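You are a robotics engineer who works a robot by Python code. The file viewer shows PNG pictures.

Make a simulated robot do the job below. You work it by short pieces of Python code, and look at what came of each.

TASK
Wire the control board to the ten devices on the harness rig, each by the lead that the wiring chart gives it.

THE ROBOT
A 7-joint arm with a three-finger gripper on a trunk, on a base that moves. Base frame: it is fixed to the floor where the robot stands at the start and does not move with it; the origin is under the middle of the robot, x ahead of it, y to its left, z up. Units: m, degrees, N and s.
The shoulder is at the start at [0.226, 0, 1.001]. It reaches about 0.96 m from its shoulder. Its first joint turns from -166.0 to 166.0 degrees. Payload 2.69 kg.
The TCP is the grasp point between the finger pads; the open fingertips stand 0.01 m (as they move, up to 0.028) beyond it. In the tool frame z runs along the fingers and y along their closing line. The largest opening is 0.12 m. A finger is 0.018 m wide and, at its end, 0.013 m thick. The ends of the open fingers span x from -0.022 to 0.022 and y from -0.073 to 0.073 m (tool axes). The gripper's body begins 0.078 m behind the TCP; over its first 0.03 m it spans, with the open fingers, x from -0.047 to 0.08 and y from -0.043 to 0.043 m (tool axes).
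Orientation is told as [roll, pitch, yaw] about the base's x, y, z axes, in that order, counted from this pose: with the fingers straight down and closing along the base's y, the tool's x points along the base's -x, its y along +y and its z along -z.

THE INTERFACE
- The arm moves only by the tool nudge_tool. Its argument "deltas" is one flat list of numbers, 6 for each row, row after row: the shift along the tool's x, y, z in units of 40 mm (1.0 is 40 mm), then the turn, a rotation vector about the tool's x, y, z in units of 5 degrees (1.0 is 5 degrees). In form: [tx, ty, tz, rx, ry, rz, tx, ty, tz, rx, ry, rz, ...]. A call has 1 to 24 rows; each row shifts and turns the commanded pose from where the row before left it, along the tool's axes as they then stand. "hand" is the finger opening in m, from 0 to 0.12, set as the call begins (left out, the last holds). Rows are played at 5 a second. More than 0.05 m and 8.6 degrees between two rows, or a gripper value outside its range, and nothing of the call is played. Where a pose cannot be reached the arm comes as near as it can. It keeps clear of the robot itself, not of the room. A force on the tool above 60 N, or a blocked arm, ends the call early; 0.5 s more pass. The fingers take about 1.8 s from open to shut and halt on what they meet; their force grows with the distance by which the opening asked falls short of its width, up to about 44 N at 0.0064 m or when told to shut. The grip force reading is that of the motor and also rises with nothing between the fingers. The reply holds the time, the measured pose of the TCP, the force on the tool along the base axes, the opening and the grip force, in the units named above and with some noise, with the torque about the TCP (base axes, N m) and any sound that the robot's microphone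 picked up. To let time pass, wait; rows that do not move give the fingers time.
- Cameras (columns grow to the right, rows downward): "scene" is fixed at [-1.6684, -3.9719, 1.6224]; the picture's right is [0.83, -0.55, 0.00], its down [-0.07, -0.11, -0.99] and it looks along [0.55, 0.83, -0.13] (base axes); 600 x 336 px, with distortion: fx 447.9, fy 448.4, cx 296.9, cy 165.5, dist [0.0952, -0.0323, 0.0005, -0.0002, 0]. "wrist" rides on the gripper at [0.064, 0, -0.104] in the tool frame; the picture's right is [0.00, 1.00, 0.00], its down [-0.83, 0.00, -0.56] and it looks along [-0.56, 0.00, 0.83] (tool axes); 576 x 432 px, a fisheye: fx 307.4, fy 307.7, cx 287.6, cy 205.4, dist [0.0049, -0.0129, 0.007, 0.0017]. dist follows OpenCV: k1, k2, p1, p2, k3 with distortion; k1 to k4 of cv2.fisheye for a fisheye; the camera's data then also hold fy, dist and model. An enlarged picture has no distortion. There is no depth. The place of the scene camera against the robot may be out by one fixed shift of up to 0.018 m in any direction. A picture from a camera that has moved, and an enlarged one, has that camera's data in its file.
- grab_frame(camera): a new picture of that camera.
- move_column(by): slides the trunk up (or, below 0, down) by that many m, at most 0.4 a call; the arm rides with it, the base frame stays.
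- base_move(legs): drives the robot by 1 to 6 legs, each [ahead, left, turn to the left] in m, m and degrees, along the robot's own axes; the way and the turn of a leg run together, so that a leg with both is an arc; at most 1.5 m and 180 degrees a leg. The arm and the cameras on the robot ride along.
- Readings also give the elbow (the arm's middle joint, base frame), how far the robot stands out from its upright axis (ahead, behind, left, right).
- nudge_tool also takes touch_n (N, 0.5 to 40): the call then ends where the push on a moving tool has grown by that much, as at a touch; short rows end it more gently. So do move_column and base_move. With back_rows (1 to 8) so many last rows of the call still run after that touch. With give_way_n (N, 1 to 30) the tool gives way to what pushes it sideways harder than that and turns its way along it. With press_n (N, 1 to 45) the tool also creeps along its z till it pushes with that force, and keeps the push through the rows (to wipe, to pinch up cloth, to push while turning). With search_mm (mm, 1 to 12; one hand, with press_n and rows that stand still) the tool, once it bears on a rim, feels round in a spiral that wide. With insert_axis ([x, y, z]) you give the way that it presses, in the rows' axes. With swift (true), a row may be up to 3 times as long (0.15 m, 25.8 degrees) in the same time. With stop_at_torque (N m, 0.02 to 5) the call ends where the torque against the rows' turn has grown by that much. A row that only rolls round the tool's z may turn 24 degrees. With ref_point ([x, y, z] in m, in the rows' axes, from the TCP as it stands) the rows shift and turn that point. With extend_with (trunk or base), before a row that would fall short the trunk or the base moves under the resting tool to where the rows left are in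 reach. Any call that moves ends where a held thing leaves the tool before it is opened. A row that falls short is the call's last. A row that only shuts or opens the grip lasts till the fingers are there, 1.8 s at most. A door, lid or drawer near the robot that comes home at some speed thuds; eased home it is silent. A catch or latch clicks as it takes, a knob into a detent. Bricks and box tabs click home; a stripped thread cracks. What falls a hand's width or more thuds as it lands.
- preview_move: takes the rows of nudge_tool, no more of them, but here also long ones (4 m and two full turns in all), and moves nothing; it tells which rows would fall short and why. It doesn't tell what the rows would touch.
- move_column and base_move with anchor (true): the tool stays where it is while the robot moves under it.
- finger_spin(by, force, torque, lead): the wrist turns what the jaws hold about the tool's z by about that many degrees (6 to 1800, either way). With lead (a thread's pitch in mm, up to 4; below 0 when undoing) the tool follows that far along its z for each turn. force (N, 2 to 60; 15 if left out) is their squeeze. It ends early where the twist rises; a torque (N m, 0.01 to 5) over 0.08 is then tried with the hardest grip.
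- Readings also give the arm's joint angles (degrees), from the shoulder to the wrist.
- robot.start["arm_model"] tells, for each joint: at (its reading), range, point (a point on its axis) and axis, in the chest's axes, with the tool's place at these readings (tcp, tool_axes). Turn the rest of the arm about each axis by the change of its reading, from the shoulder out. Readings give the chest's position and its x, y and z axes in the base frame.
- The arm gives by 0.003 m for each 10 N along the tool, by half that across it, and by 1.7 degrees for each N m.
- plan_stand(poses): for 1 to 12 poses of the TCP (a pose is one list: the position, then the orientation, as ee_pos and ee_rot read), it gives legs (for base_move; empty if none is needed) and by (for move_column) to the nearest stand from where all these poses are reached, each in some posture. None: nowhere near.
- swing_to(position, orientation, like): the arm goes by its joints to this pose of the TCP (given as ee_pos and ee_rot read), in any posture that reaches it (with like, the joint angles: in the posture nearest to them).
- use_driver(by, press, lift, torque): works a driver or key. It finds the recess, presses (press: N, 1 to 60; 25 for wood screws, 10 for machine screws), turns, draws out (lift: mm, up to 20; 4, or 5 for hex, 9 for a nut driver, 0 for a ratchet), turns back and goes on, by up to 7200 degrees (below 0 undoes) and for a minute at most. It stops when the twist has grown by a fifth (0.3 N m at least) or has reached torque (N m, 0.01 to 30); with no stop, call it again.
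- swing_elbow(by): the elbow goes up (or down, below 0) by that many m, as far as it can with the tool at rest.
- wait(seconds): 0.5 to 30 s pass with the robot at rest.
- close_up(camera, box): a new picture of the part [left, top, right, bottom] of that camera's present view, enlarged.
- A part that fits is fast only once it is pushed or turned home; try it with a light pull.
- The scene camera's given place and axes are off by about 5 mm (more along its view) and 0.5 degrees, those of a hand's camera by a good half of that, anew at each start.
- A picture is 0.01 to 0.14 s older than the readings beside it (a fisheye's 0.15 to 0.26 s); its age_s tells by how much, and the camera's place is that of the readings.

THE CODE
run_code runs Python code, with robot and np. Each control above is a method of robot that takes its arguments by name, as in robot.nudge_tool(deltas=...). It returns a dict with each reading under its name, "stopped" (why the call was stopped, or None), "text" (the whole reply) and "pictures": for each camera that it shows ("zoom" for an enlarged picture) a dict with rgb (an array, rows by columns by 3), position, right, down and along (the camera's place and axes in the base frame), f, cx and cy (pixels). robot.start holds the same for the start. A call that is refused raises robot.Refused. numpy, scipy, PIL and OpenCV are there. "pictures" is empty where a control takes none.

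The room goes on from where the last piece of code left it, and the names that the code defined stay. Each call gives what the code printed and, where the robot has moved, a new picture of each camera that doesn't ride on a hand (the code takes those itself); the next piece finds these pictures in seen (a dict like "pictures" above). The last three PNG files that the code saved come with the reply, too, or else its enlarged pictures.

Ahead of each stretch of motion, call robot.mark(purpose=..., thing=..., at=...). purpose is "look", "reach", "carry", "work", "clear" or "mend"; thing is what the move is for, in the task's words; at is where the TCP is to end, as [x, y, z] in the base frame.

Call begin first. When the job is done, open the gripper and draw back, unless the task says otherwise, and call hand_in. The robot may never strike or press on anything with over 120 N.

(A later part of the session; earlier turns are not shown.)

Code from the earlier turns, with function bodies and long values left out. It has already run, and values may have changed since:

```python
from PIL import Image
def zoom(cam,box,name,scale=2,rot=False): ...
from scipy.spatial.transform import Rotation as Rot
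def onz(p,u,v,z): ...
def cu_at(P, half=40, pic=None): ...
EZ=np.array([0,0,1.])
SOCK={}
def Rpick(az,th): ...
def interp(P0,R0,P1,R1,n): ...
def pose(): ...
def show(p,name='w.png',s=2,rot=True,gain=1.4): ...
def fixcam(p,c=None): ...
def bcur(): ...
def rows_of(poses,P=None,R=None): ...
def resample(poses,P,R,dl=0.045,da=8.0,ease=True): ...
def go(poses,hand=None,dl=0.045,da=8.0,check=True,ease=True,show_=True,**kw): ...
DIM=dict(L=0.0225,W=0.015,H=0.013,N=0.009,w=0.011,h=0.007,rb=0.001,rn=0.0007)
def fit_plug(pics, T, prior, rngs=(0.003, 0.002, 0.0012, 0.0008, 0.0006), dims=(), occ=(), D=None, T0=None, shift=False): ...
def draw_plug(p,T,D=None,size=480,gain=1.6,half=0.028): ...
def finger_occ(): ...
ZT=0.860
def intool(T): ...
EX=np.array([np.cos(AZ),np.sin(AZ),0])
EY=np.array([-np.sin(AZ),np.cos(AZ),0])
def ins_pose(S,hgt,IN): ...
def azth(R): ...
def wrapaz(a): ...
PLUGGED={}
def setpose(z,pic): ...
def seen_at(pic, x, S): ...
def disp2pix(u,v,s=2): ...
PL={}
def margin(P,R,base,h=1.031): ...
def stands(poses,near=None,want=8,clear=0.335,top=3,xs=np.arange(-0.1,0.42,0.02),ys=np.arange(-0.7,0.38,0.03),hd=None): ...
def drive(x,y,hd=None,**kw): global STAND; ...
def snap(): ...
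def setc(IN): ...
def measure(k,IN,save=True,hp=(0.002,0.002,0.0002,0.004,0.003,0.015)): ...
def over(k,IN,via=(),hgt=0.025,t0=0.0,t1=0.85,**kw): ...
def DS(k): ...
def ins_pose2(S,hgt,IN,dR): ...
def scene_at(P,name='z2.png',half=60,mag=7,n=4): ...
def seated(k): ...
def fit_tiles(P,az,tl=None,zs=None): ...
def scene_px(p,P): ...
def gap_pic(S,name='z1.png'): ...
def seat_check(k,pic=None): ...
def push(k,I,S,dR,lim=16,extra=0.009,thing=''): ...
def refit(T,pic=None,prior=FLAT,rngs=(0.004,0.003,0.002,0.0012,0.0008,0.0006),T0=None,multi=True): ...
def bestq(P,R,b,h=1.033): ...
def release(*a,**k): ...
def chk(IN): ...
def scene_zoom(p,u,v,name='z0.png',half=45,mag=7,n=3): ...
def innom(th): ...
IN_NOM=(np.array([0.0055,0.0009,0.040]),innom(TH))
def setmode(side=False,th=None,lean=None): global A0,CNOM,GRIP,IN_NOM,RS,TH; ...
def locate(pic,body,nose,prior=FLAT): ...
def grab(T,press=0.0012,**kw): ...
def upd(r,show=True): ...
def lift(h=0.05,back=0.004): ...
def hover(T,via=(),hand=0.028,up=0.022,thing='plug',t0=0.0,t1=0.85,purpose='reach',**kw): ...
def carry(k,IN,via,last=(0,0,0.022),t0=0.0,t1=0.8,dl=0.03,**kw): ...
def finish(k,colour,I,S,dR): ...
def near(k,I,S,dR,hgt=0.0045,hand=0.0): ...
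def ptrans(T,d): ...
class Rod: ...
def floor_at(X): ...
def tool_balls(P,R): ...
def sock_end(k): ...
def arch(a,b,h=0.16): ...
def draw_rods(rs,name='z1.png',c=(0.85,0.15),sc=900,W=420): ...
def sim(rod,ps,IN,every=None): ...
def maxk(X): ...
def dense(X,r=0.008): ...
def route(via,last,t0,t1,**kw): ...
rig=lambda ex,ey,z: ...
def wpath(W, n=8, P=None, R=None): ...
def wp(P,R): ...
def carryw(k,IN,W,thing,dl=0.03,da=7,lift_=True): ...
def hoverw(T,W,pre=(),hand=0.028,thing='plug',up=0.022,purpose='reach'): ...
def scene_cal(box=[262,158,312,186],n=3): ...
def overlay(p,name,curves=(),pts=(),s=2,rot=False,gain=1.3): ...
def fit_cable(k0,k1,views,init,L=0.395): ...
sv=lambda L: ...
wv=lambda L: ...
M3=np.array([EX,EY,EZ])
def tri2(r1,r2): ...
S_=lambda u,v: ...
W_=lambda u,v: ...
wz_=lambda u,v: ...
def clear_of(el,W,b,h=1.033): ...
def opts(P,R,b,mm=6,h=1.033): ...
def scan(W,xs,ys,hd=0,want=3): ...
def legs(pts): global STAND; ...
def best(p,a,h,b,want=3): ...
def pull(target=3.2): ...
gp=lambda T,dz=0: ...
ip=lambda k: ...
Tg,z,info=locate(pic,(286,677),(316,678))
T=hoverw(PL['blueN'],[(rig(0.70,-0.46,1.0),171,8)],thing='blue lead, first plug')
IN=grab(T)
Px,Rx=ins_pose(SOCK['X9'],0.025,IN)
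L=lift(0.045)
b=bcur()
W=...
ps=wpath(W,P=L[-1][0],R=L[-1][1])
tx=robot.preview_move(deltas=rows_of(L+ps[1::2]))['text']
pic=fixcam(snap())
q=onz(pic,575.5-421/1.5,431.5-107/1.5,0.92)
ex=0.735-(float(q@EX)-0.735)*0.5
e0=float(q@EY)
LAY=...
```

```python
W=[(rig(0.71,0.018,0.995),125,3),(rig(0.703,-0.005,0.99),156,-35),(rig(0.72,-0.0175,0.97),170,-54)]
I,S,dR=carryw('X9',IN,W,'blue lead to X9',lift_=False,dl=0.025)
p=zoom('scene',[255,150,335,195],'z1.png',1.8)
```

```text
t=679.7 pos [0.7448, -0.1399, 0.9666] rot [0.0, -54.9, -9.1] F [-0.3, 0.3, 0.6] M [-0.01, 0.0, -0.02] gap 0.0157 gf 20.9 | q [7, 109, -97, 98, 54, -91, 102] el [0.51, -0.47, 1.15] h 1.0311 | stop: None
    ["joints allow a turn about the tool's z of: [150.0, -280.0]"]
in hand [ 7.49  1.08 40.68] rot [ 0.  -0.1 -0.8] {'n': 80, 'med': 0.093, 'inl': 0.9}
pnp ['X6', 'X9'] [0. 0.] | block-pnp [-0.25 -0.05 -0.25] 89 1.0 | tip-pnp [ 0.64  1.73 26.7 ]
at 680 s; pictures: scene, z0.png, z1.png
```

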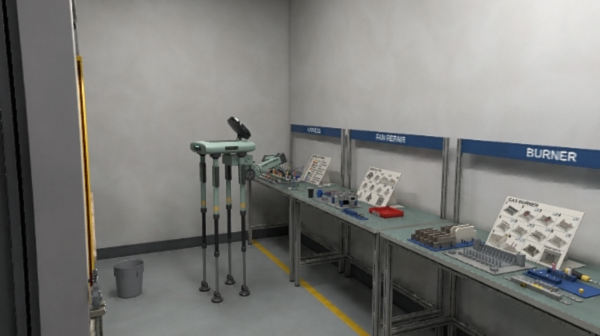

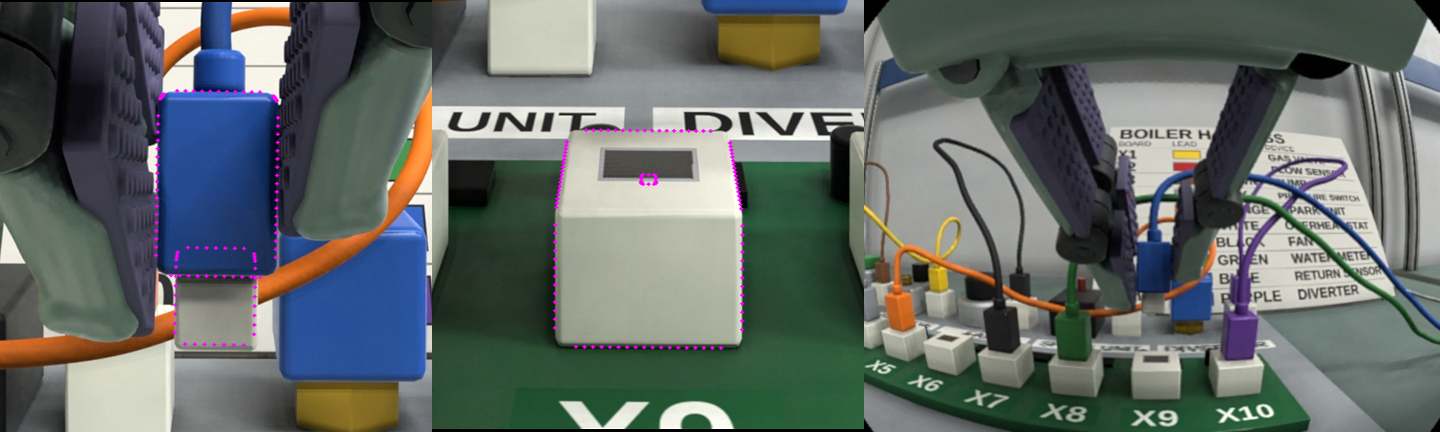

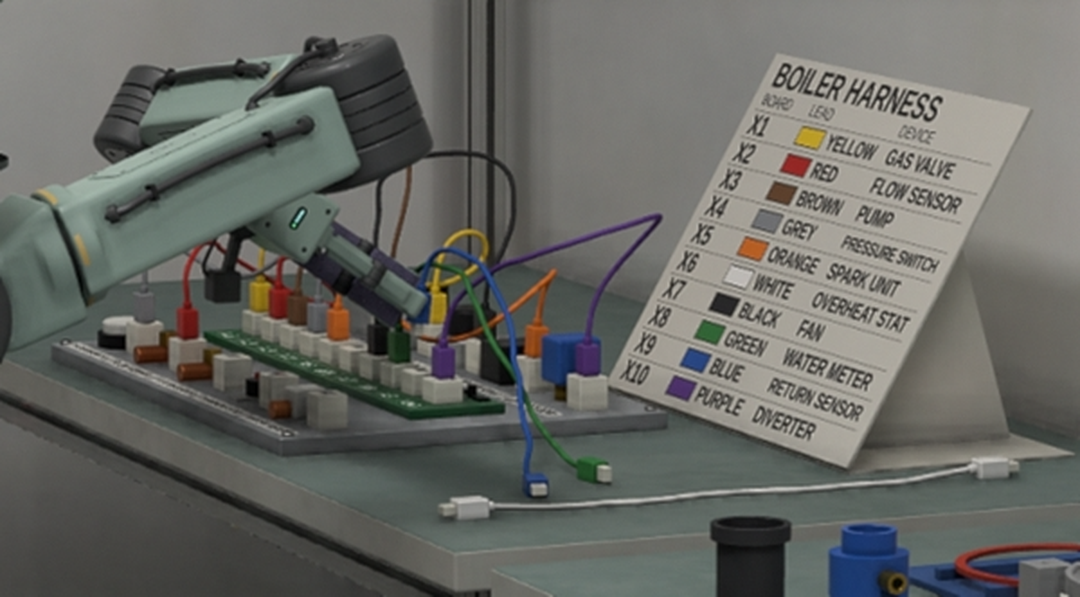

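```python
ok,I,S,dR=finish('X9','blue',I,S,dR)
```

```text
in hand [ 7.51  1.03 40.69] rot [ 0.1 -0.1 -0.9] {'n': 80, 'med': 0.079, 'inl': 0.85}
pnp ['X6'] [0.01] | block-pnp [ 0.47  0.34 -0.63] 70 1.0 | tip-pnp [-0.72 -0.05  4.41]
t=684.9 pos [0.7432, -0.1415, 0.9393] rot [-1.6, -56.5, -8.4] F [1.2, 0.2, 3.2] M [0.04, -0.11, 0.03] gap 0.0157 gf 43.4 | q [6, 107, -100, 99, 51, -92, 104] el [0.52, -0.46, 1.13] h 1.0306 | stop: stopped in row 12: the force on the tool changed by as much as was asked; the commanded pose now lies on the row's line, as far along as the tool got
    ["joints allow a turn about the tool's z of: [140.0, -280.0]", "stopped in row 12: the force on the tool changed by as much as was asked; the commanded pose now lies on the row's line, as far along as the tool got"]
tip depth mm -0.0
snap False
at 685 s; pictures: scene, z0.png, z1.png
```

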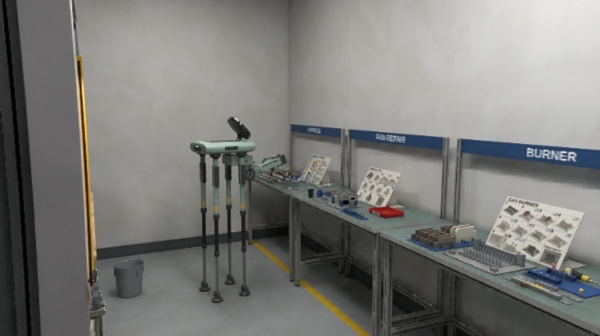

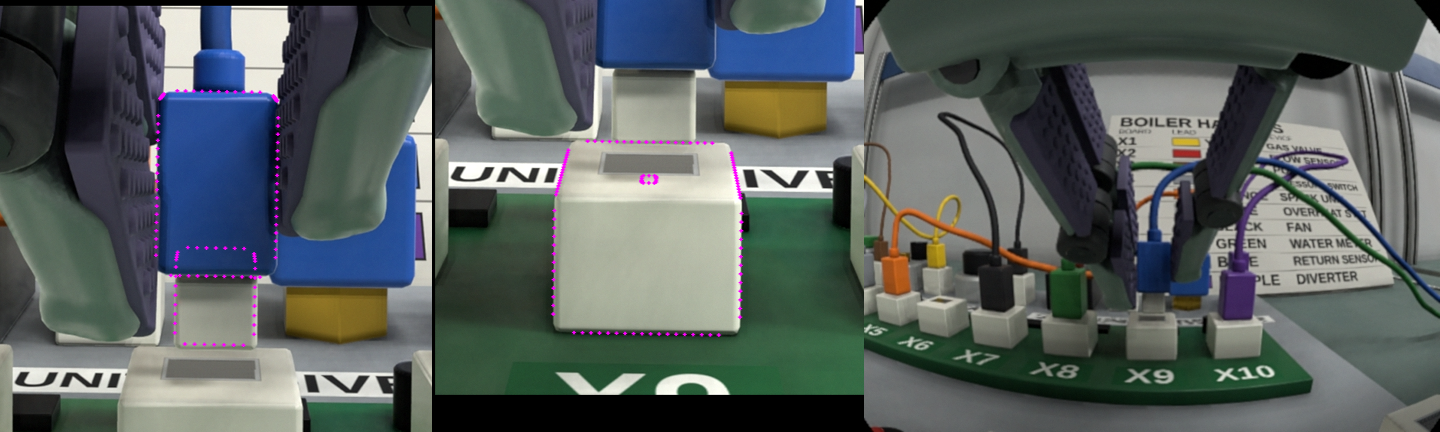

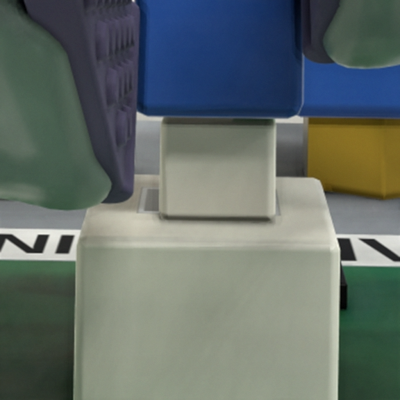

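```python
I2,S2,dR2=measure('X9',I,hp=(0.002,0.002,0.002,0.03,0.05,0.03))
print(I2[0]@IN_NOM[1]*1e3,I[0]@IN_NOM[1]*1e3,M3@(S2-S)*1e3)
pic=fixcam(snap());zs=[setpose(cu_at(S+0.002*EZ,24,pic),pic) for _ in range(4)];z=dict(zs[0]);z['rgb']=np.mean([q['rgb'].astype(float) for q in zs],0)
Image.fromarray(np.clip(z['rgb'][::-1,::-1]*1.4,0,255).astype(np.uint8)).resize((1152,1152),Image.BICUBIC).save('z1.png');print(z['f'])
```

```text
in hand [ 8.96  0.81 38.18] rot [ 2.8 -5.5  0.2] {'n': 79, 'med': 0.031, 'inl': 0.99}
pnp ['X6'] [0.01] | block-pnp [-0.34 -0.44 -0.26] 55 1.0 | tip-pnp [-2.8  -1.48 -0.54]
[ 29.2446  -0.8144 -26.1378] [ 29.4909  -1.025  -29.02  ] [-0.6638 -0.8751  1.2306]
2148.7
at 685 s; pictures: z0.png, z1.png
```

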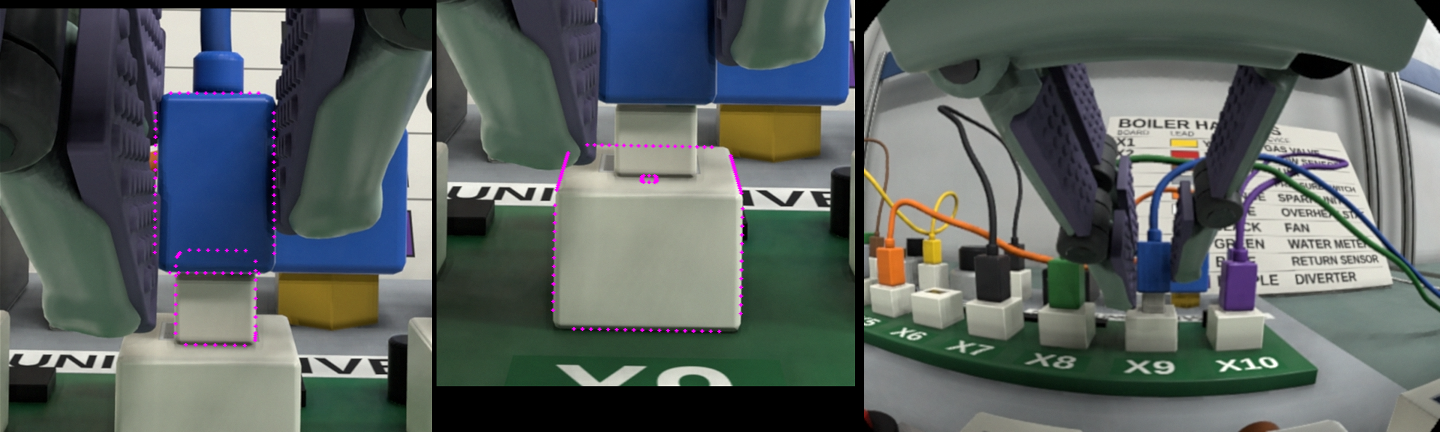

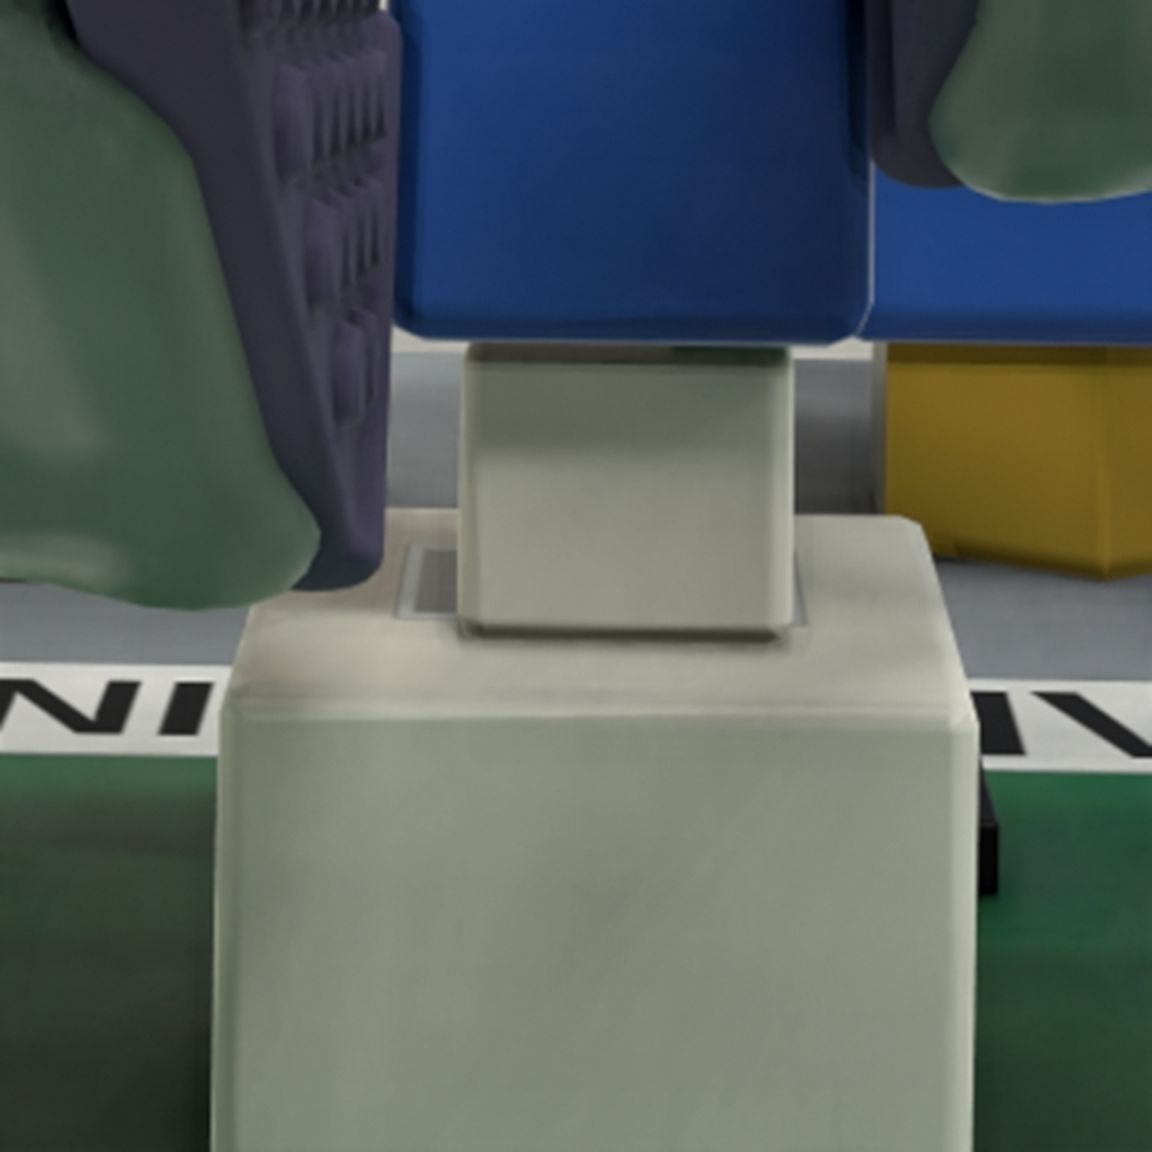

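```python
HP=(0.002,0.002,0.0015,0.008,0.04,0.02)
I2,S2,dR2=measure('X9',I,hp=HP,save=False)
robot.mark(purpose='mend',thing='blue plug into X9',at=ins_pose2(S2,0.002,I2,dR2)[0].tolist())
P,R=pose()
r=go([(P+0.003*EZ,R),ins_pose2(S2,0.0025,I2,dR2)],dl=0.004,da=3,check=False)
r=upd(robot.wait(seconds=0.5),False)
I,S,dR=measure('X9',I2,hp=HP)
Image.fromarray(gap_pic(S)).resize((700,700)).save('z1.png')
```

```text
in hand [ 7.88  0.99 39.96] rot [ 0.2 -2.4 -0. ] {'n': 78, 'med': 0.04, 'inl': 0.97}
pnp ['X6'] [0.01] | block-pnp [-0.34 -0.44 -0.27] 55 1.0 | tip-pnp [-0.19 -1.31 -0.64]
t=685.5 pos [0.7422, -0.1413, 0.939] rot [-0.2, -56.5, -8.5] F [-0.1, 0.6, 0.6] M [0.01, -0.04, 0.02] gap 0.0157 gf 43.7 | q [7, 107, -99, 100, 50, -91, 104] el [0.52, -0.47, 1.13] h 1.0306 | stop: None
    ["joints allow a turn about the tool's z of: [140.0, -280.0]"]
in hand [ 8.14  1.01 39.47] rot [ 0.2 -3.   0.1] {'n': 79, 'med': 0.028, 'inl': 0.94}
pnp ['X6'] [0.] | block-pnp [ 0.19 -0.04 -0.37] 55 0.96 | tip-pnp [-1.94  0.3  -0.27]
at 686 s; pictures: scene, z0.png, z1.png
```

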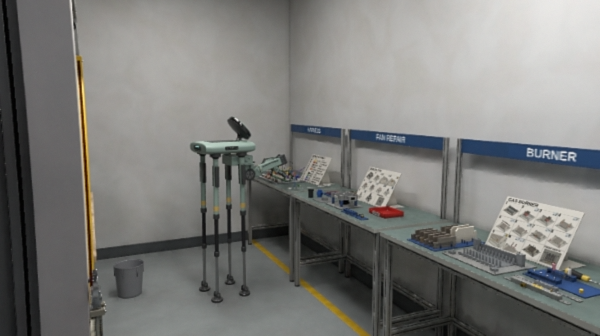

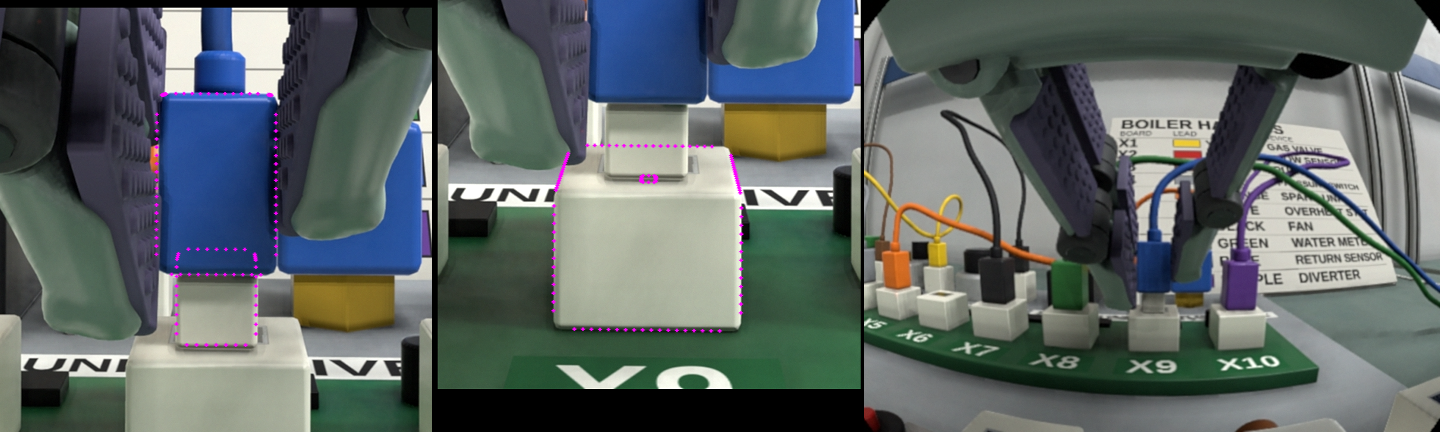

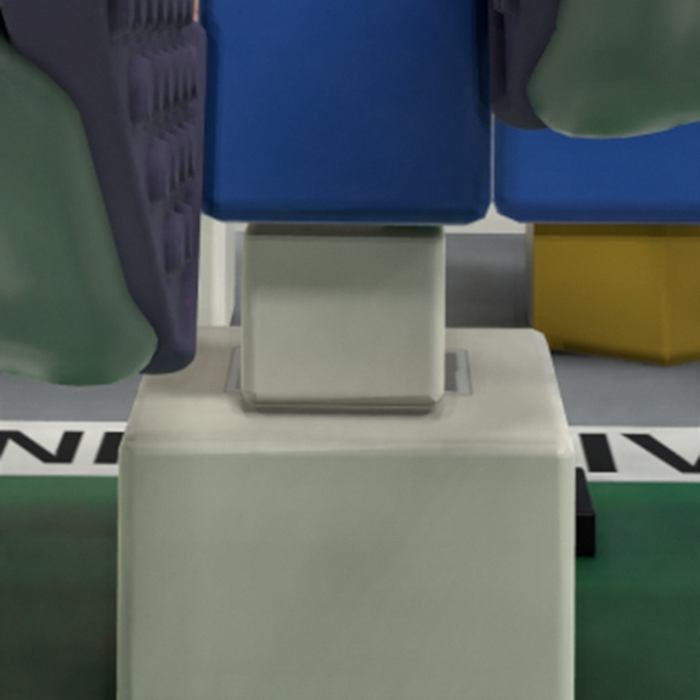

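```python
Pt,Rt=ins_pose2(S2,0.0025,I2,dR2);Pn,Rn=pose()
print('before',P,np.round(azth(R),2),'target',Pt,np.round(azth(Rt),2),'now',Pn,np.round(azth(Rn),2))
print('dR2',np.degrees(Rot.from_matrix(dR2).as_rotvec()),'dR',np.degrees(Rot.from_matrix(dR).as_rotvec()))
print([ (p.round(4),np.round(azth(q),2)) for p,q in resample([(P+0.003*EZ,R),(Pt,Rt)],P,R,0.004,3,True)])
Image.new('RGB',(8,8)).save('z0.png')
```

```text
before [ 0.7432 -0.1415  0.9393] [170.27 -56.51] target [ 0.7425 -0.1414  0.9417] [170.8 -57.4] now [ 0.7424 -0.1412  0.939 ] [171.25 -56.5 ]
dR2 [ 0.026  -0.0336  0.0254] dR [ 0.0151 -0.0239  0.0032]
[(array([ 0.7432, -0.1415,  0.9417]), array([170.27, -56.51])), (array([ 0.7425, -0.1414,  0.9417]), array([170.8, -57.4]))]
at 686 s; pictures: z0.png
```

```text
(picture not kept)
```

```python
HP2=(0.002,0.002,0.004,0.01,0.1,0.02)
I3,S3,dR3=measure('X9',I,hp=HP2,save=False)
Pn,Rn=pose();tip=Pn+Rn@(I3[0]+DIM['N']*I3[1][:,0])
Rt=Rpick(170.8,-60.0)
Pt=tip+0.0033*EX+0.0025*EZ-0.0002*EY-Rt@(I3[0]+DIM['N']*I3[1][:,0])
print(M3@(Pt-Pn)*1e3)
r=upd(robot.nudge_tool(deltas=rows_of([(Pn+0.003*EZ,Rn)]+interp(Pn+0.003*EZ,Rn,Pt,Rt,2))+[0.]*12))
I,S,dR=measure('X9',I3,hp=HP2)
Image.fromarray(gap_pic(S)).resize((700,700)).save('z1.png')
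```

```text
in hand [ 8.14  0.94 39.5 ] rot [ 0.3 -3.3  0.5] {'n': 77, 'med': 0.045, 'inl': 0.96}
pnp ['X6'] [0.] | block-pnp [ 0.2  -0.04 -0.36] 55 0.96 | tip-pnp [-1.96  0.17 -0.28]
[ 0.9904 -0.0978  0.7086]
t=687.1 pos [0.7444, -0.1404, 0.939] rot [0.4, -59.8, -9.7] F [0.5, 0.2, -0.2] M [0.02, 0.02, -0.01] gap 0.0157 gf 43.9 | q [6, 107, -101, 101, 47, -92, 107] el [0.51, -0.46, 1.13] h 1.0307 | stop: None
    ['mean force: [0.01, 0.28, -0.32]', "joints allow a turn about the tool's z of: [140.0, -290.0]"]
in hand [ 9.25  0.99 38.06] rot [ 0.4 -8.2  0.2] {'n': 75, 'med': 0.04, 'inl': 1.0}
pnp ['X6'] [0.] | block-pnp [ 0.53  0.13 -0.45] 69 0.99 | tip-pnp [-0.38  1.1   1.4 ]
at 687 s; pictures: scene, z0.png, z1.png
```

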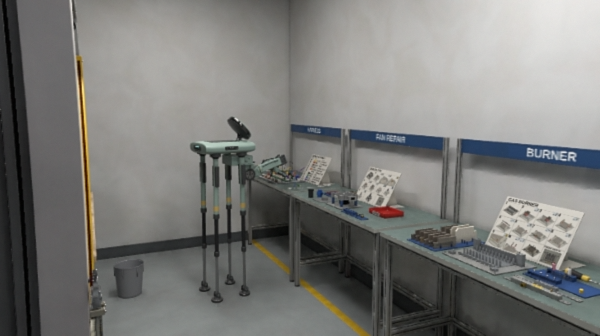

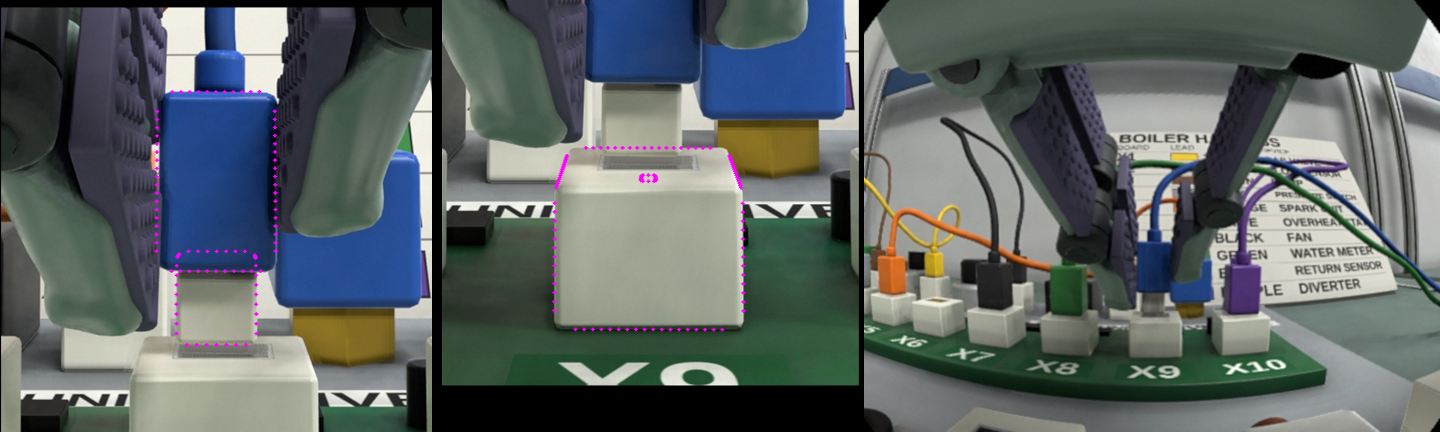

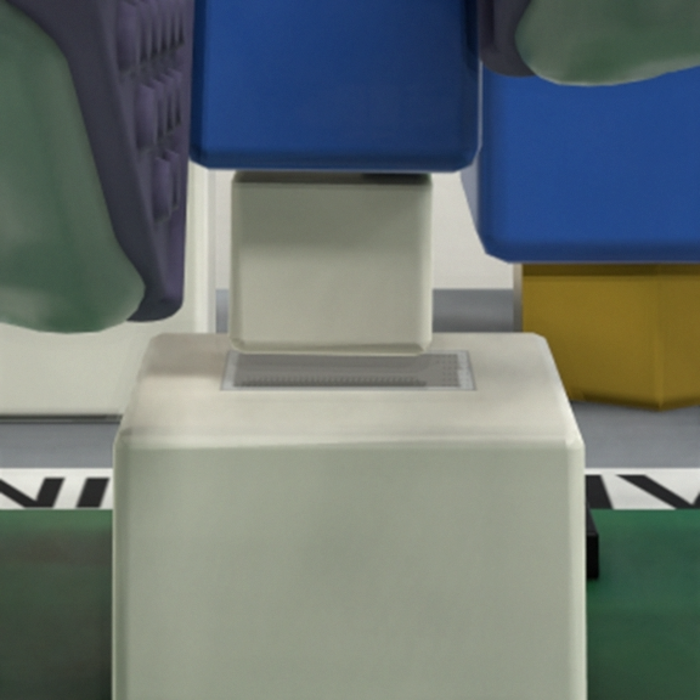

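```python
def inhand_avg(IN,n=4,prior=(0.003,0.003,0.006,0.02,0.2,0.03)):
    P,R=pose();T=(P+R@IN[0],R@IN[1]);pic=fixcam(snap())
    zs=[setpose(cu_at(T[0]-0.007*T[1][:,0],52,pic),pic) for _ in range(n)];z=dict(zs[0]);z['rgb']=np.mean([q['rgb'].astype(float) for q in zs],0)
    T,d,info=fit_plug([z],T,prior,rngs=(0.002,0.0012,0.0008,0.0006,0.0004),occ=finger_occ())
    I=intool(T);print('abc',(I[0]@IN_NOM[1]*1e3).round(2),'rot',np.degrees(Rot.from_matrix(IN_NOM[1].T@I[1]).as_rotvec()).round(1),{k:info[k] for k in('n','med','inl')},'tip-S',(M3@(T[0]+DIM['N']*T[1][:,0]-S)*1e3).round(2))
    return I,T,z
for st in(I,I,I2,IN):
    Ia,Ta,za=inhand_avg(st)
    if st is I: Ib,Tb_,zb_=Ia,Ta,za
Image.fromarray(draw_plug(zb_,Tb_,size=900,half=0.025)).save('z0.png')
```

```text
abc [ 29.19  -1.18 -18.75] rot [  0.8 -18.4   0.2] {'n': 78, 'med': 0.057, 'inl': 0.95} tip-S [-9.78  1.19  1.74]
abc [ 29.19  -1.18 -18.75] rot [  0.8 -18.4   0.2] {'n': 78, 'med': 0.048, 'inl': 0.95} tip-S [-9.78  1.19  1.74]
abc [ 29.4   -1.02 -25.72] rot [ 0.6 -8.6  0.2] {'n': 75, 'med': 0.044, 'inl': 1.0} tip-S [-1.14  1.01  1.86]
abc [ 29.44  -0.98 -25.86] rot [ 0.3 -8.8  0. ] {'n': 75, 'med': 0.024, 'inl': 1.0} tip-S [-1.03  1.    1.82]
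at 687 s; pictures: z0.png
```

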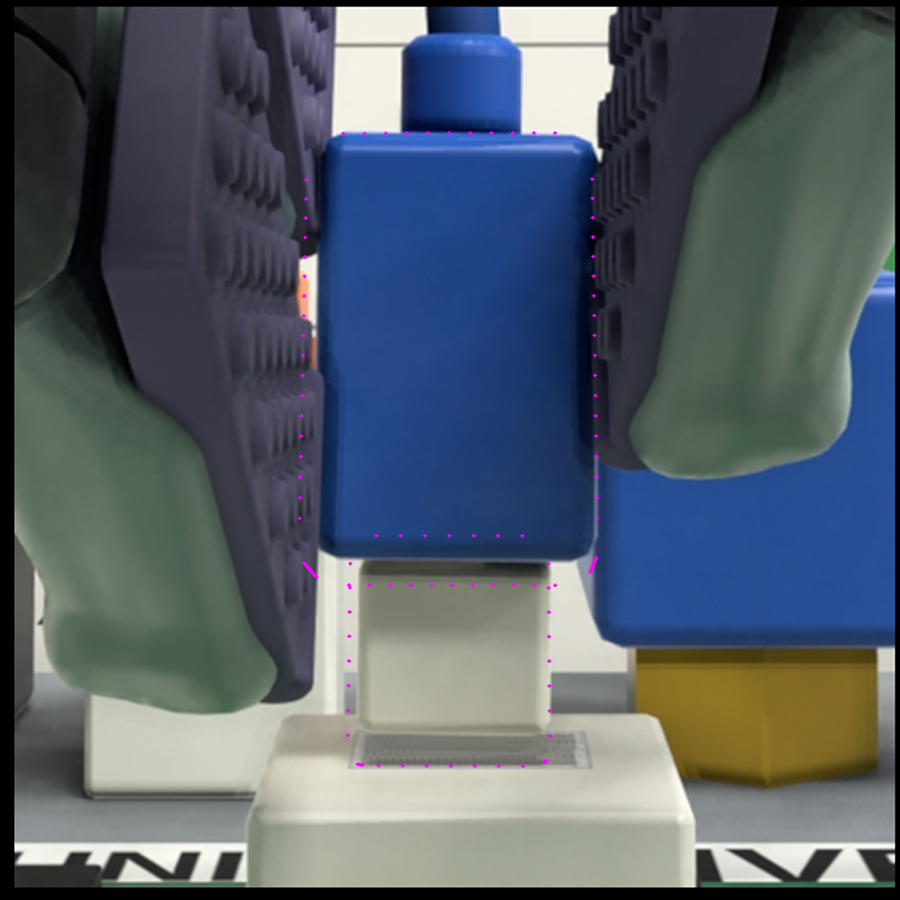

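```python
I=Ia;Pn,Rn=pose();tv=I[0]+DIM['N']*I[1][:,0]
Rt=Rpick(170.7,-62.3)
Pt=S+0.0012*EZ-Rt@tv
print(M3@(Pt-Pn)*1e3)
robot.mark(purpose='work',thing='blue plug into X9',at=(Pt-0.011*EZ).tolist())
r=upd(robot.nudge_tool(deltas=rows_of(interp(Pn,Rn,Pt,Rt,2)+interp(Pt,Rt,Pt-0.0055*EZ,Rt,7))+[0.]*6,touch_n=4))
print('depth',(Pt[2]-0.0012-r['ee_pos'][2])*1e3)
Image.fromarray(gap_pic(S)).resize((700,700)).save('z1.png')
```

```text
[-0.5611 -0.8998 -1.8561]
t=689.7 pos [0.7442, -0.1417, 0.9349] rot [-0.4, -62.1, -9.0] F [0.3, 0.5, 0.7] M [0.05, -0.05, 0.0] gap 0.0157 gf 43.4 | q [6, 107, -102, 102, 44, -93, 108] el [0.51, -0.46, 1.13] h 1.0307 | stop: stopped in row 10: the force on the tool changed by as much as was asked; the commanded pose now lies on the row's line, as far along as the tool got
    ["joints allow a turn about the tool's z of: [140.0, -290.0]", "stopped in row 10: the force on the tool changed by as much as was asked; the commanded pose now lies on the row's line, as far along as the tool got"]
depth 1.0438894634948737
at 690 s; pictures: scene, z1.png
```

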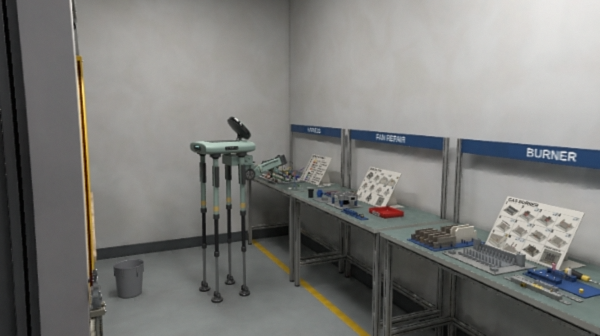

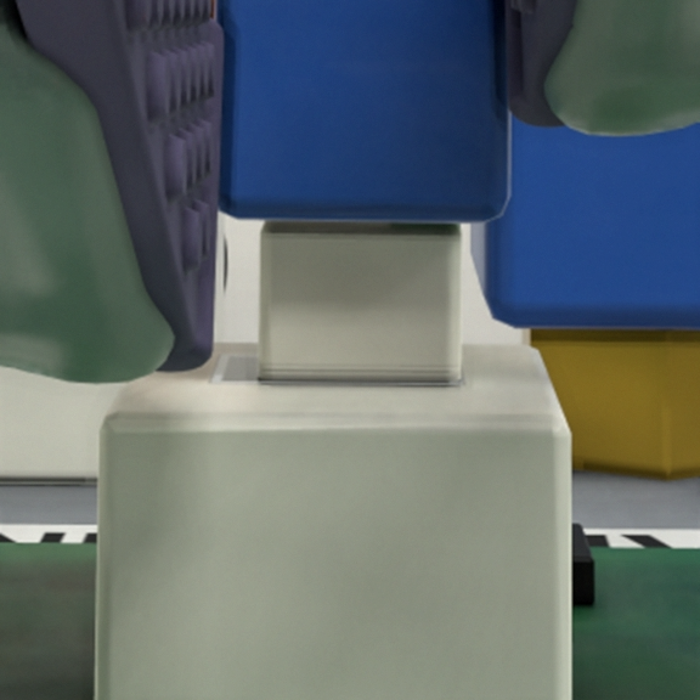

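```python
Pn,Rn=pose();Pa=Pn+0.001*EY
r=upd(robot.nudge_tool(deltas=rows_of([(Pa,Rn)]+interp(Pa,Rn,Pa-0.0175*EZ,Rn,13))+[0.]*12,touch_n=15))
print('moved down',(Pn[2]-r['ee_pos'][2])*1e3)
Image.fromarray(gap_pic(S)).resize((500,500)).save('z1.png')
ok='snap' in r['text']
if ok:
    PLUGGED['X9']='blue';f=pull()
```

```text
t=693.1 pos [0.7429, -0.1408, 0.9261] rot [-0.1, -63.2, -9.2] F [-1.0, 0.5, 13.9] M [-0.07, -0.34, 0.01] gap 0.0157 gf 43.7 | q [5, 106, -103, 102, 42, -93, 109] el [0.52, -0.46, 1.12] h 1.0308 | stop: None
    ['mean force: [-0.75, -0.16, 13.93]', "joints allow a turn about the tool's z of: [130.0, -290.0]", 'heard: snap']
moved down 8.799999999999919
pull -3.1 N after 8.0 mm []
pull 2.7 N after 2.3 mm []
at 696 s; pictures: scene, z1.png
```

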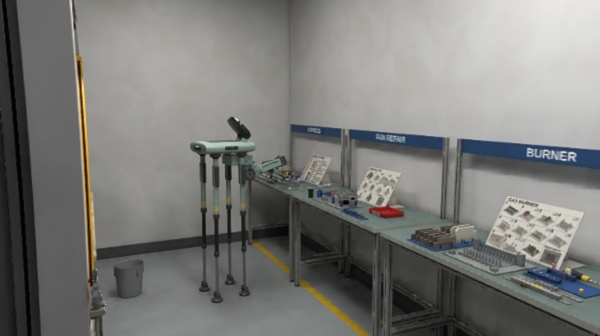

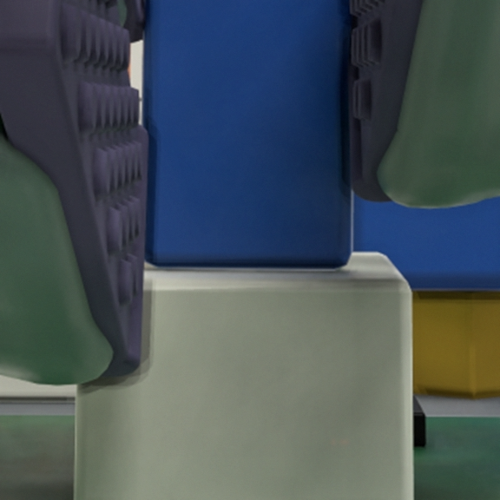

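```python
P1,R1=release(hand=0.0215)
r=go([(P1,R1)],dl=0.03,show_=False)
a=seat_check('X9');Image.fromarray(a).save('z1.png')
T=hoverw(PL['whiteN'],[(rig(0.665,-0.05,0.99),171,-52),(rig(0.645,-0.20,1.02),170,-22),(rig(0.65,-0.35,1.0),170,10)],thing='white lead, first plug')
```

```text
X9 plug-block mm [-0.1  -0.03 -0.41] tilt [ 0.4  0.8 -0.1] 0.86 0.97
t=700.8 pos [0.5924, -0.516, 0.9168] rot [0.3, 35.2, -9.9] F [0.0, -0.8, 0.2] M [0.01, 0.03, 0.02] gap 0.0278 gf 0.1 | q [52, 107, -96, 87, 132, -110, 47] el [0.41, -0.71, 1.13] h 1.0297 | stop: None
    ["joints allow a turn about the tool's z of: [140.0, -220.0]"]
plug [ 0.5677 -0.5092  0.8666] az 170.3 tilt [ 0.1 -0.1] {'n': 112, 'med': 0.051, 'inl': 1.0}
at 701 s; pictures: scene, z1.png, z0.png
```

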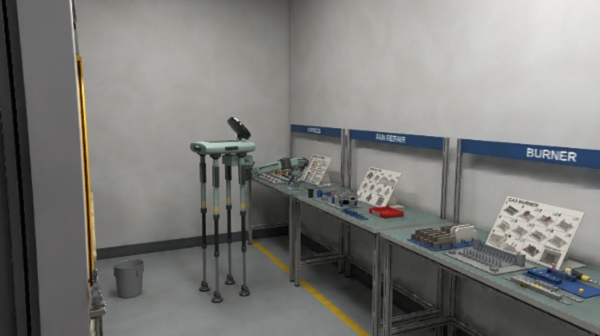

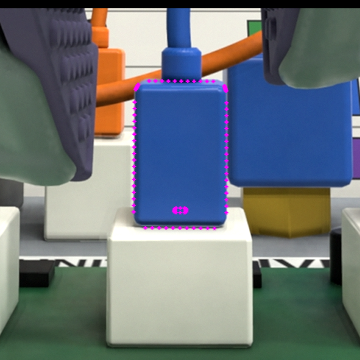

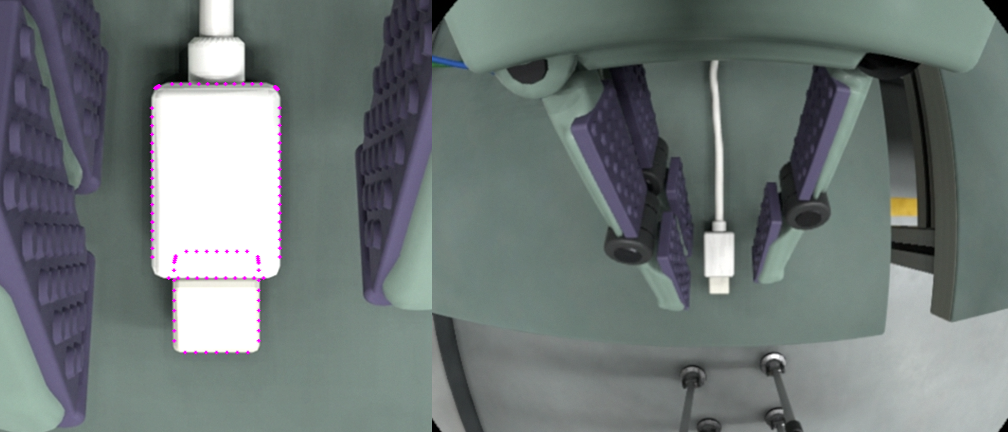

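```python
IN=grab(T)
Px,Rx=ins_pose(SOCK['X6'],0.025,IN);L=lift(0.045);b=bcur()
W=[(rig(0.685,-0.41,0.99),150,28),(rig(0.72,-0.40,1.08),115,32),(rig(0.745,-0.385,1.2),93,48),(rig(0.735,-0.355,1.31),86,63),(rig(0.68,-0.245,1.32),85,67)]
ps=wpath(W,P=L[-1][0],R=L[-1][1])
print([(lambda t:t[1] if t else None)(best(P_,*azth(R_),b,0)) for P_,R_ in ps[1::3]])
tx=robot.preview_move(deltas=rows_of(L+ps[1::2]))['text'];assert tx.startswith('every'),tx
robot.mark(purpose='carry',thing='white lead to X6',at=Px.tolist())
r=go(L,dl=0.015,show_=False)
r=go(ps,dl=0.025)
r=upd(robot.wait(seconds=3.0),False)
p=zoom('scene',[265,140,345,195],'z1.png',1.8)
pic=fixcam(snap());show(pic,s=1.5)
```

```text
touch dz -0.8 stopped in row 11: t
t=705.1 pos [0.595, -0.5126, 0.8951] rot [0.3, 35.0, -9.4] F [-0.4, 0.4, 3.2] M [-0.02, 0.04, 0.01] gap 0.0158 gf 21.0 | q [52, 105, -97, 88, 130, -109, 46] el [0.41, -0.71, 1.12] h 1.0298 | stop: None
    ['mean force: [0.24, 0.41, 2.52]', "joints allow a turn about the tool's z of: [140.0, -220.0]"]
plug [ 0.5678 -0.507   0.867 ] az 170.5 tilt [-0.  -0.4] {'n': 79, 'med': 0.044, 'inl': 1.0}
in hand a,b,c [ 27.77  -0.86 -28.12] nom [ 27.9  -0.9 -29.1] rot [-0.2  0.   0. ]
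[9, 8, 9, 11, 9, 11, 11, 13, 13, 14, 17, 21, 20]
t=711.8 pos [0.6314, -0.3531, 1.32] rot [-0.6, 66.9, -95.8] F [0.1, 0.0, 0.0] M [0.01, 0.01, 0.04] gap 0.0158 gf 21.0 | q [49, 105, -44, 80, 141, -80, 152] el [0.41, -0.7, 1.15] h 1.0298 | stop: None
    ["joints allow a turn about the tool's z of: [30.0, -340.0]"]
at 716 s; pictures: scene, z2.png, z1.png, w.png
```

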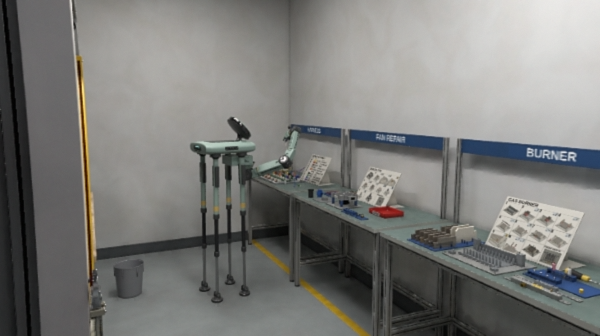

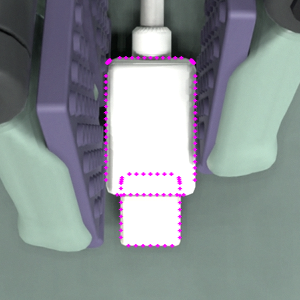

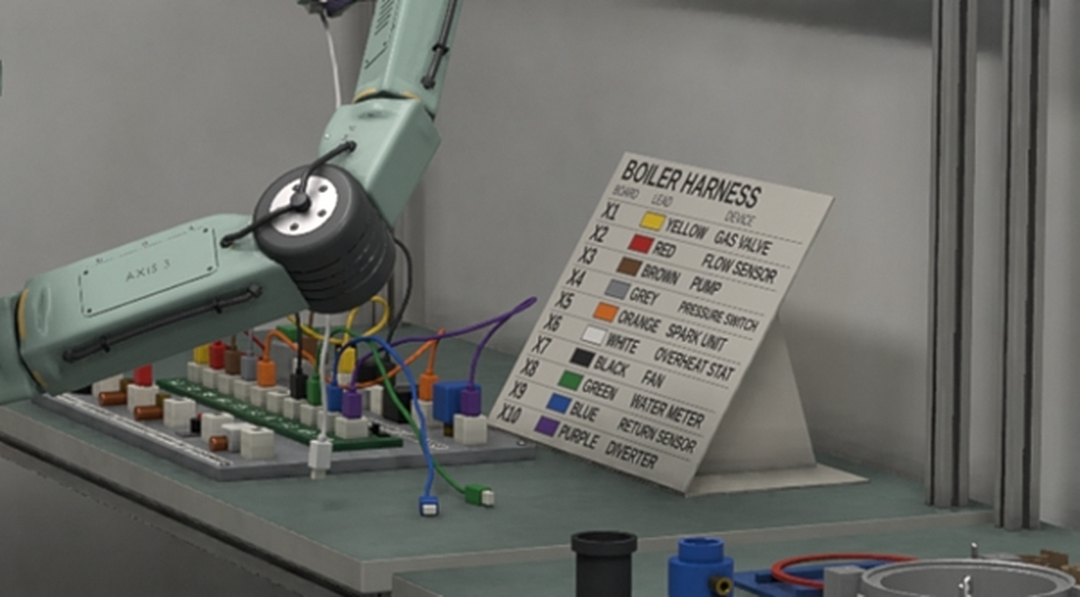

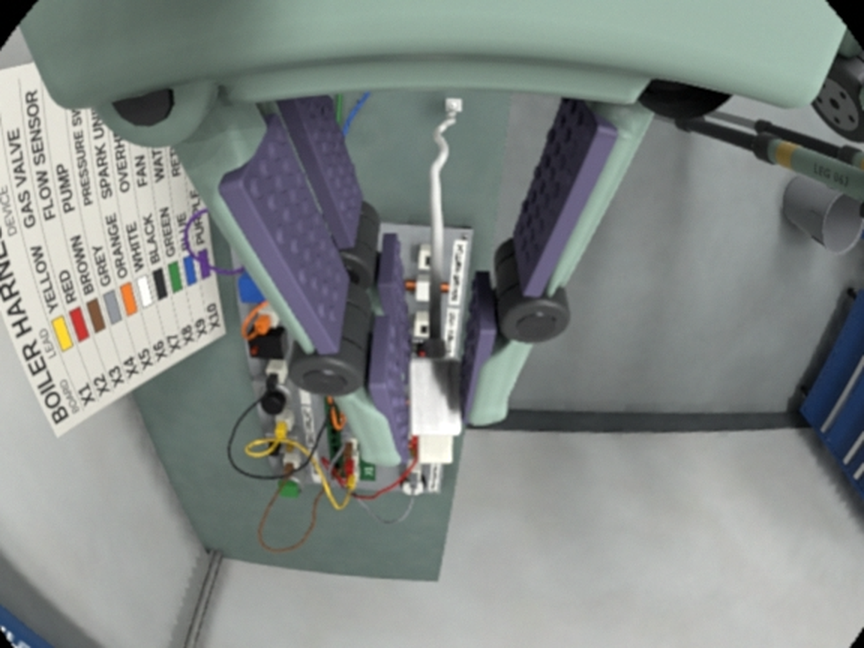

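```python
q=onz(pic,575.5-454/1.5,431.5-104/1.5,0.925);print(M3@q)
e0=float(q@EY)
LAY=[(rig(0.703,e0+0.05,1.28),85,66),(rig(0.706,e0+0.135,1.237),86,60),(rig(0.712,e0+0.222,1.177),88,52),(rig(0.718,e0+0.302,1.10),91,43),(rig(0.722,e0+0.362,1.035),94,36),(rig(0.722,e0+0.398,0.99),96,33)]
r=go(wpath(LAY),dl=0.025,da=6)
p=zoom('scene',[255,150,335,195],'z1.png',1.8)
```

```text
[ 0.6635 -0.2813  0.925 ]
t=721.9 pos [0.7332, -0.0032, 0.9882] rot [0.0, 33.0, -84.0] F [0.4, -0.2, -0.3] M [0.02, 0.03, 0.01] gap 0.0158 gf 20.9 | q [-4, 102, -84, 50, 117, -77, 139] el [0.52, -0.4, 1.11] h 1.0297 | stop: None
    ["joints allow a turn about the tool's z of: [40.0, -310.0]"]
at 722 s; pictures: scene, z1.png
```

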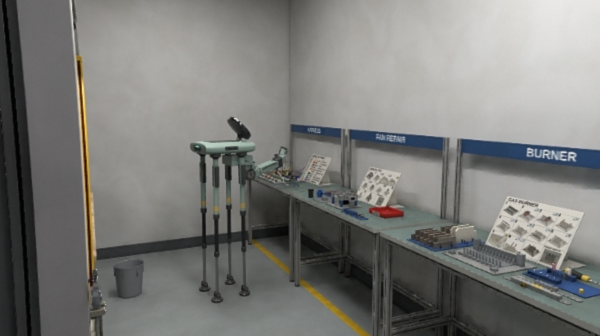

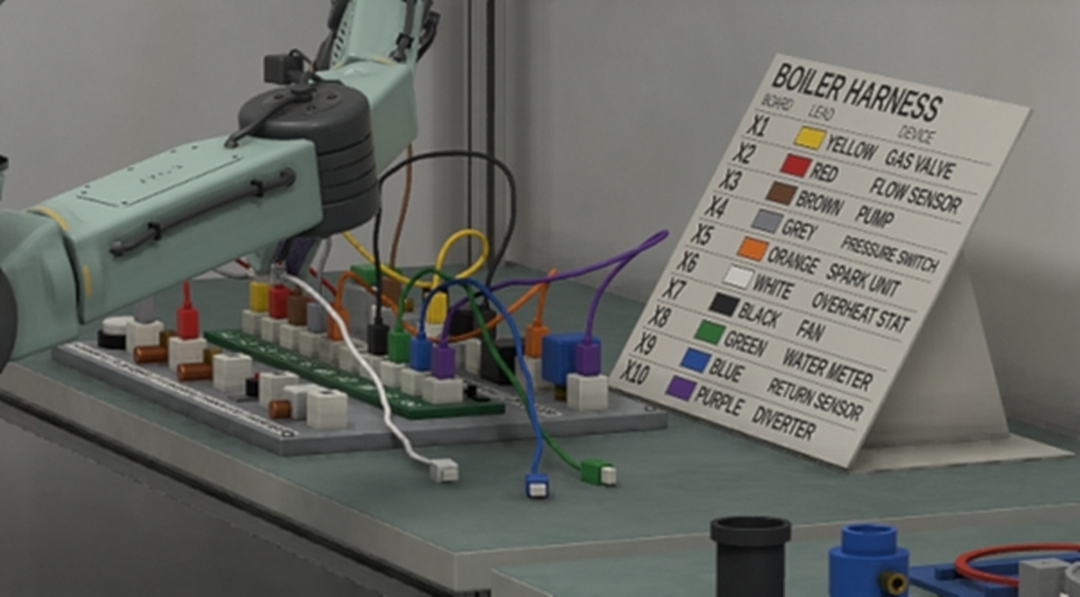

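```python
W=[(rig(0.712,0.112,0.997),125,3),(rig(0.705,0.108,0.99),156,-35),(rig(0.72,0.1085,0.97),170,-54)]
I,S,dR=carryw('X6',IN,W,'white lead to X6',lift_=False,dl=0.025)
p=zoom('scene',[255,150,335,195],'z1.png',1.8)
```

```text
Traceback (most recent call last):
  File "code187", line 3, in <module>
    I,S,dR=carryw('X6',IN,W,'white lead to X6',lift_=False,dl=0.025)
           ~~~~~~^^^^^^^^^^^^^^^^^^^^^^^^^^^^^^^^^^^^^^^^^^^^^^^^^^^
  File "code131", line 7, in carryw
    assert tx.startswith('every row'),tx
           ~~~~~~~~~~~~~^^^^^^^^^^^^^
AssertionError: would fall short: row 4, 5, 6, 7, 8, 9 (row 4: the arm is stretched; short by 0.001 m and 4.0 degrees; another posture of the arm reaches the last pose; with extend_with the robot looks for a place from which the rows are in reach)
at 722 s; pictures: scene
```

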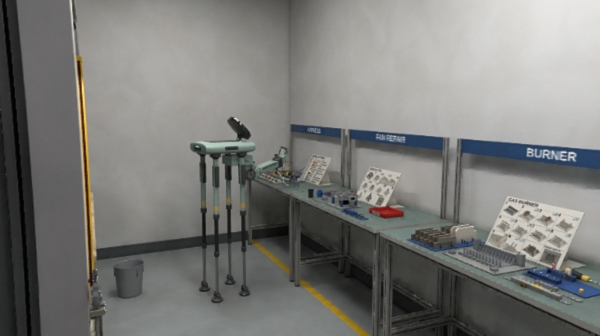

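```python
r=drive(-0.075,-0.335,anchor=True)
print(bcur())
I,S,dR=carryw('X6',IN,W,'white lead to X6',lift_=False,dl=0.025)
p=zoom('scene',[255,150,335,195],'z1.png',1.8)
```

```text
t=725.0 pos [0.7347, 0.0006, 0.9879] rot [0.0, 33.0, -84.3] F [-0.7, 0.7, -0.2] M [0.03, 0.0, 0.04] gap 0.0158 gf 21.3 | q [13, 102, -82, 63, 120, -78, 136] el [0.5, -0.38, 1.11] h 1.028 | stop: None
[-0.0741 -0.3311 -0.1948]
t=729.2 pos [0.7654, -0.0188, 0.9648] rot [0.0, -54.7, -9.3] F [-0.1, 0.4, 0.0] M [0.0, -0.01, 0.02] gap 0.0158 gf 20.6 | q [7, 109, -98, 92, 54, -87, 98] el [0.49, -0.34, 1.14] h 1.0275 | stop: None
    ["joints allow a turn about the tool's z of: [150.0, -270.0]"]
in hand [ 6.25  0.79 39.79] rot [-0. -0. -0.] {'n': 80, 'med': 0.047, 'inl': 0.91}
pnp ['X6'] [0.] | block-pnp [ 0.03 -0.08 -0.56] 87 1.0 | tip-pnp [ 0.73 -2.59 24.93]
at 730 s; pictures: scene, z0.png, z1.png
```

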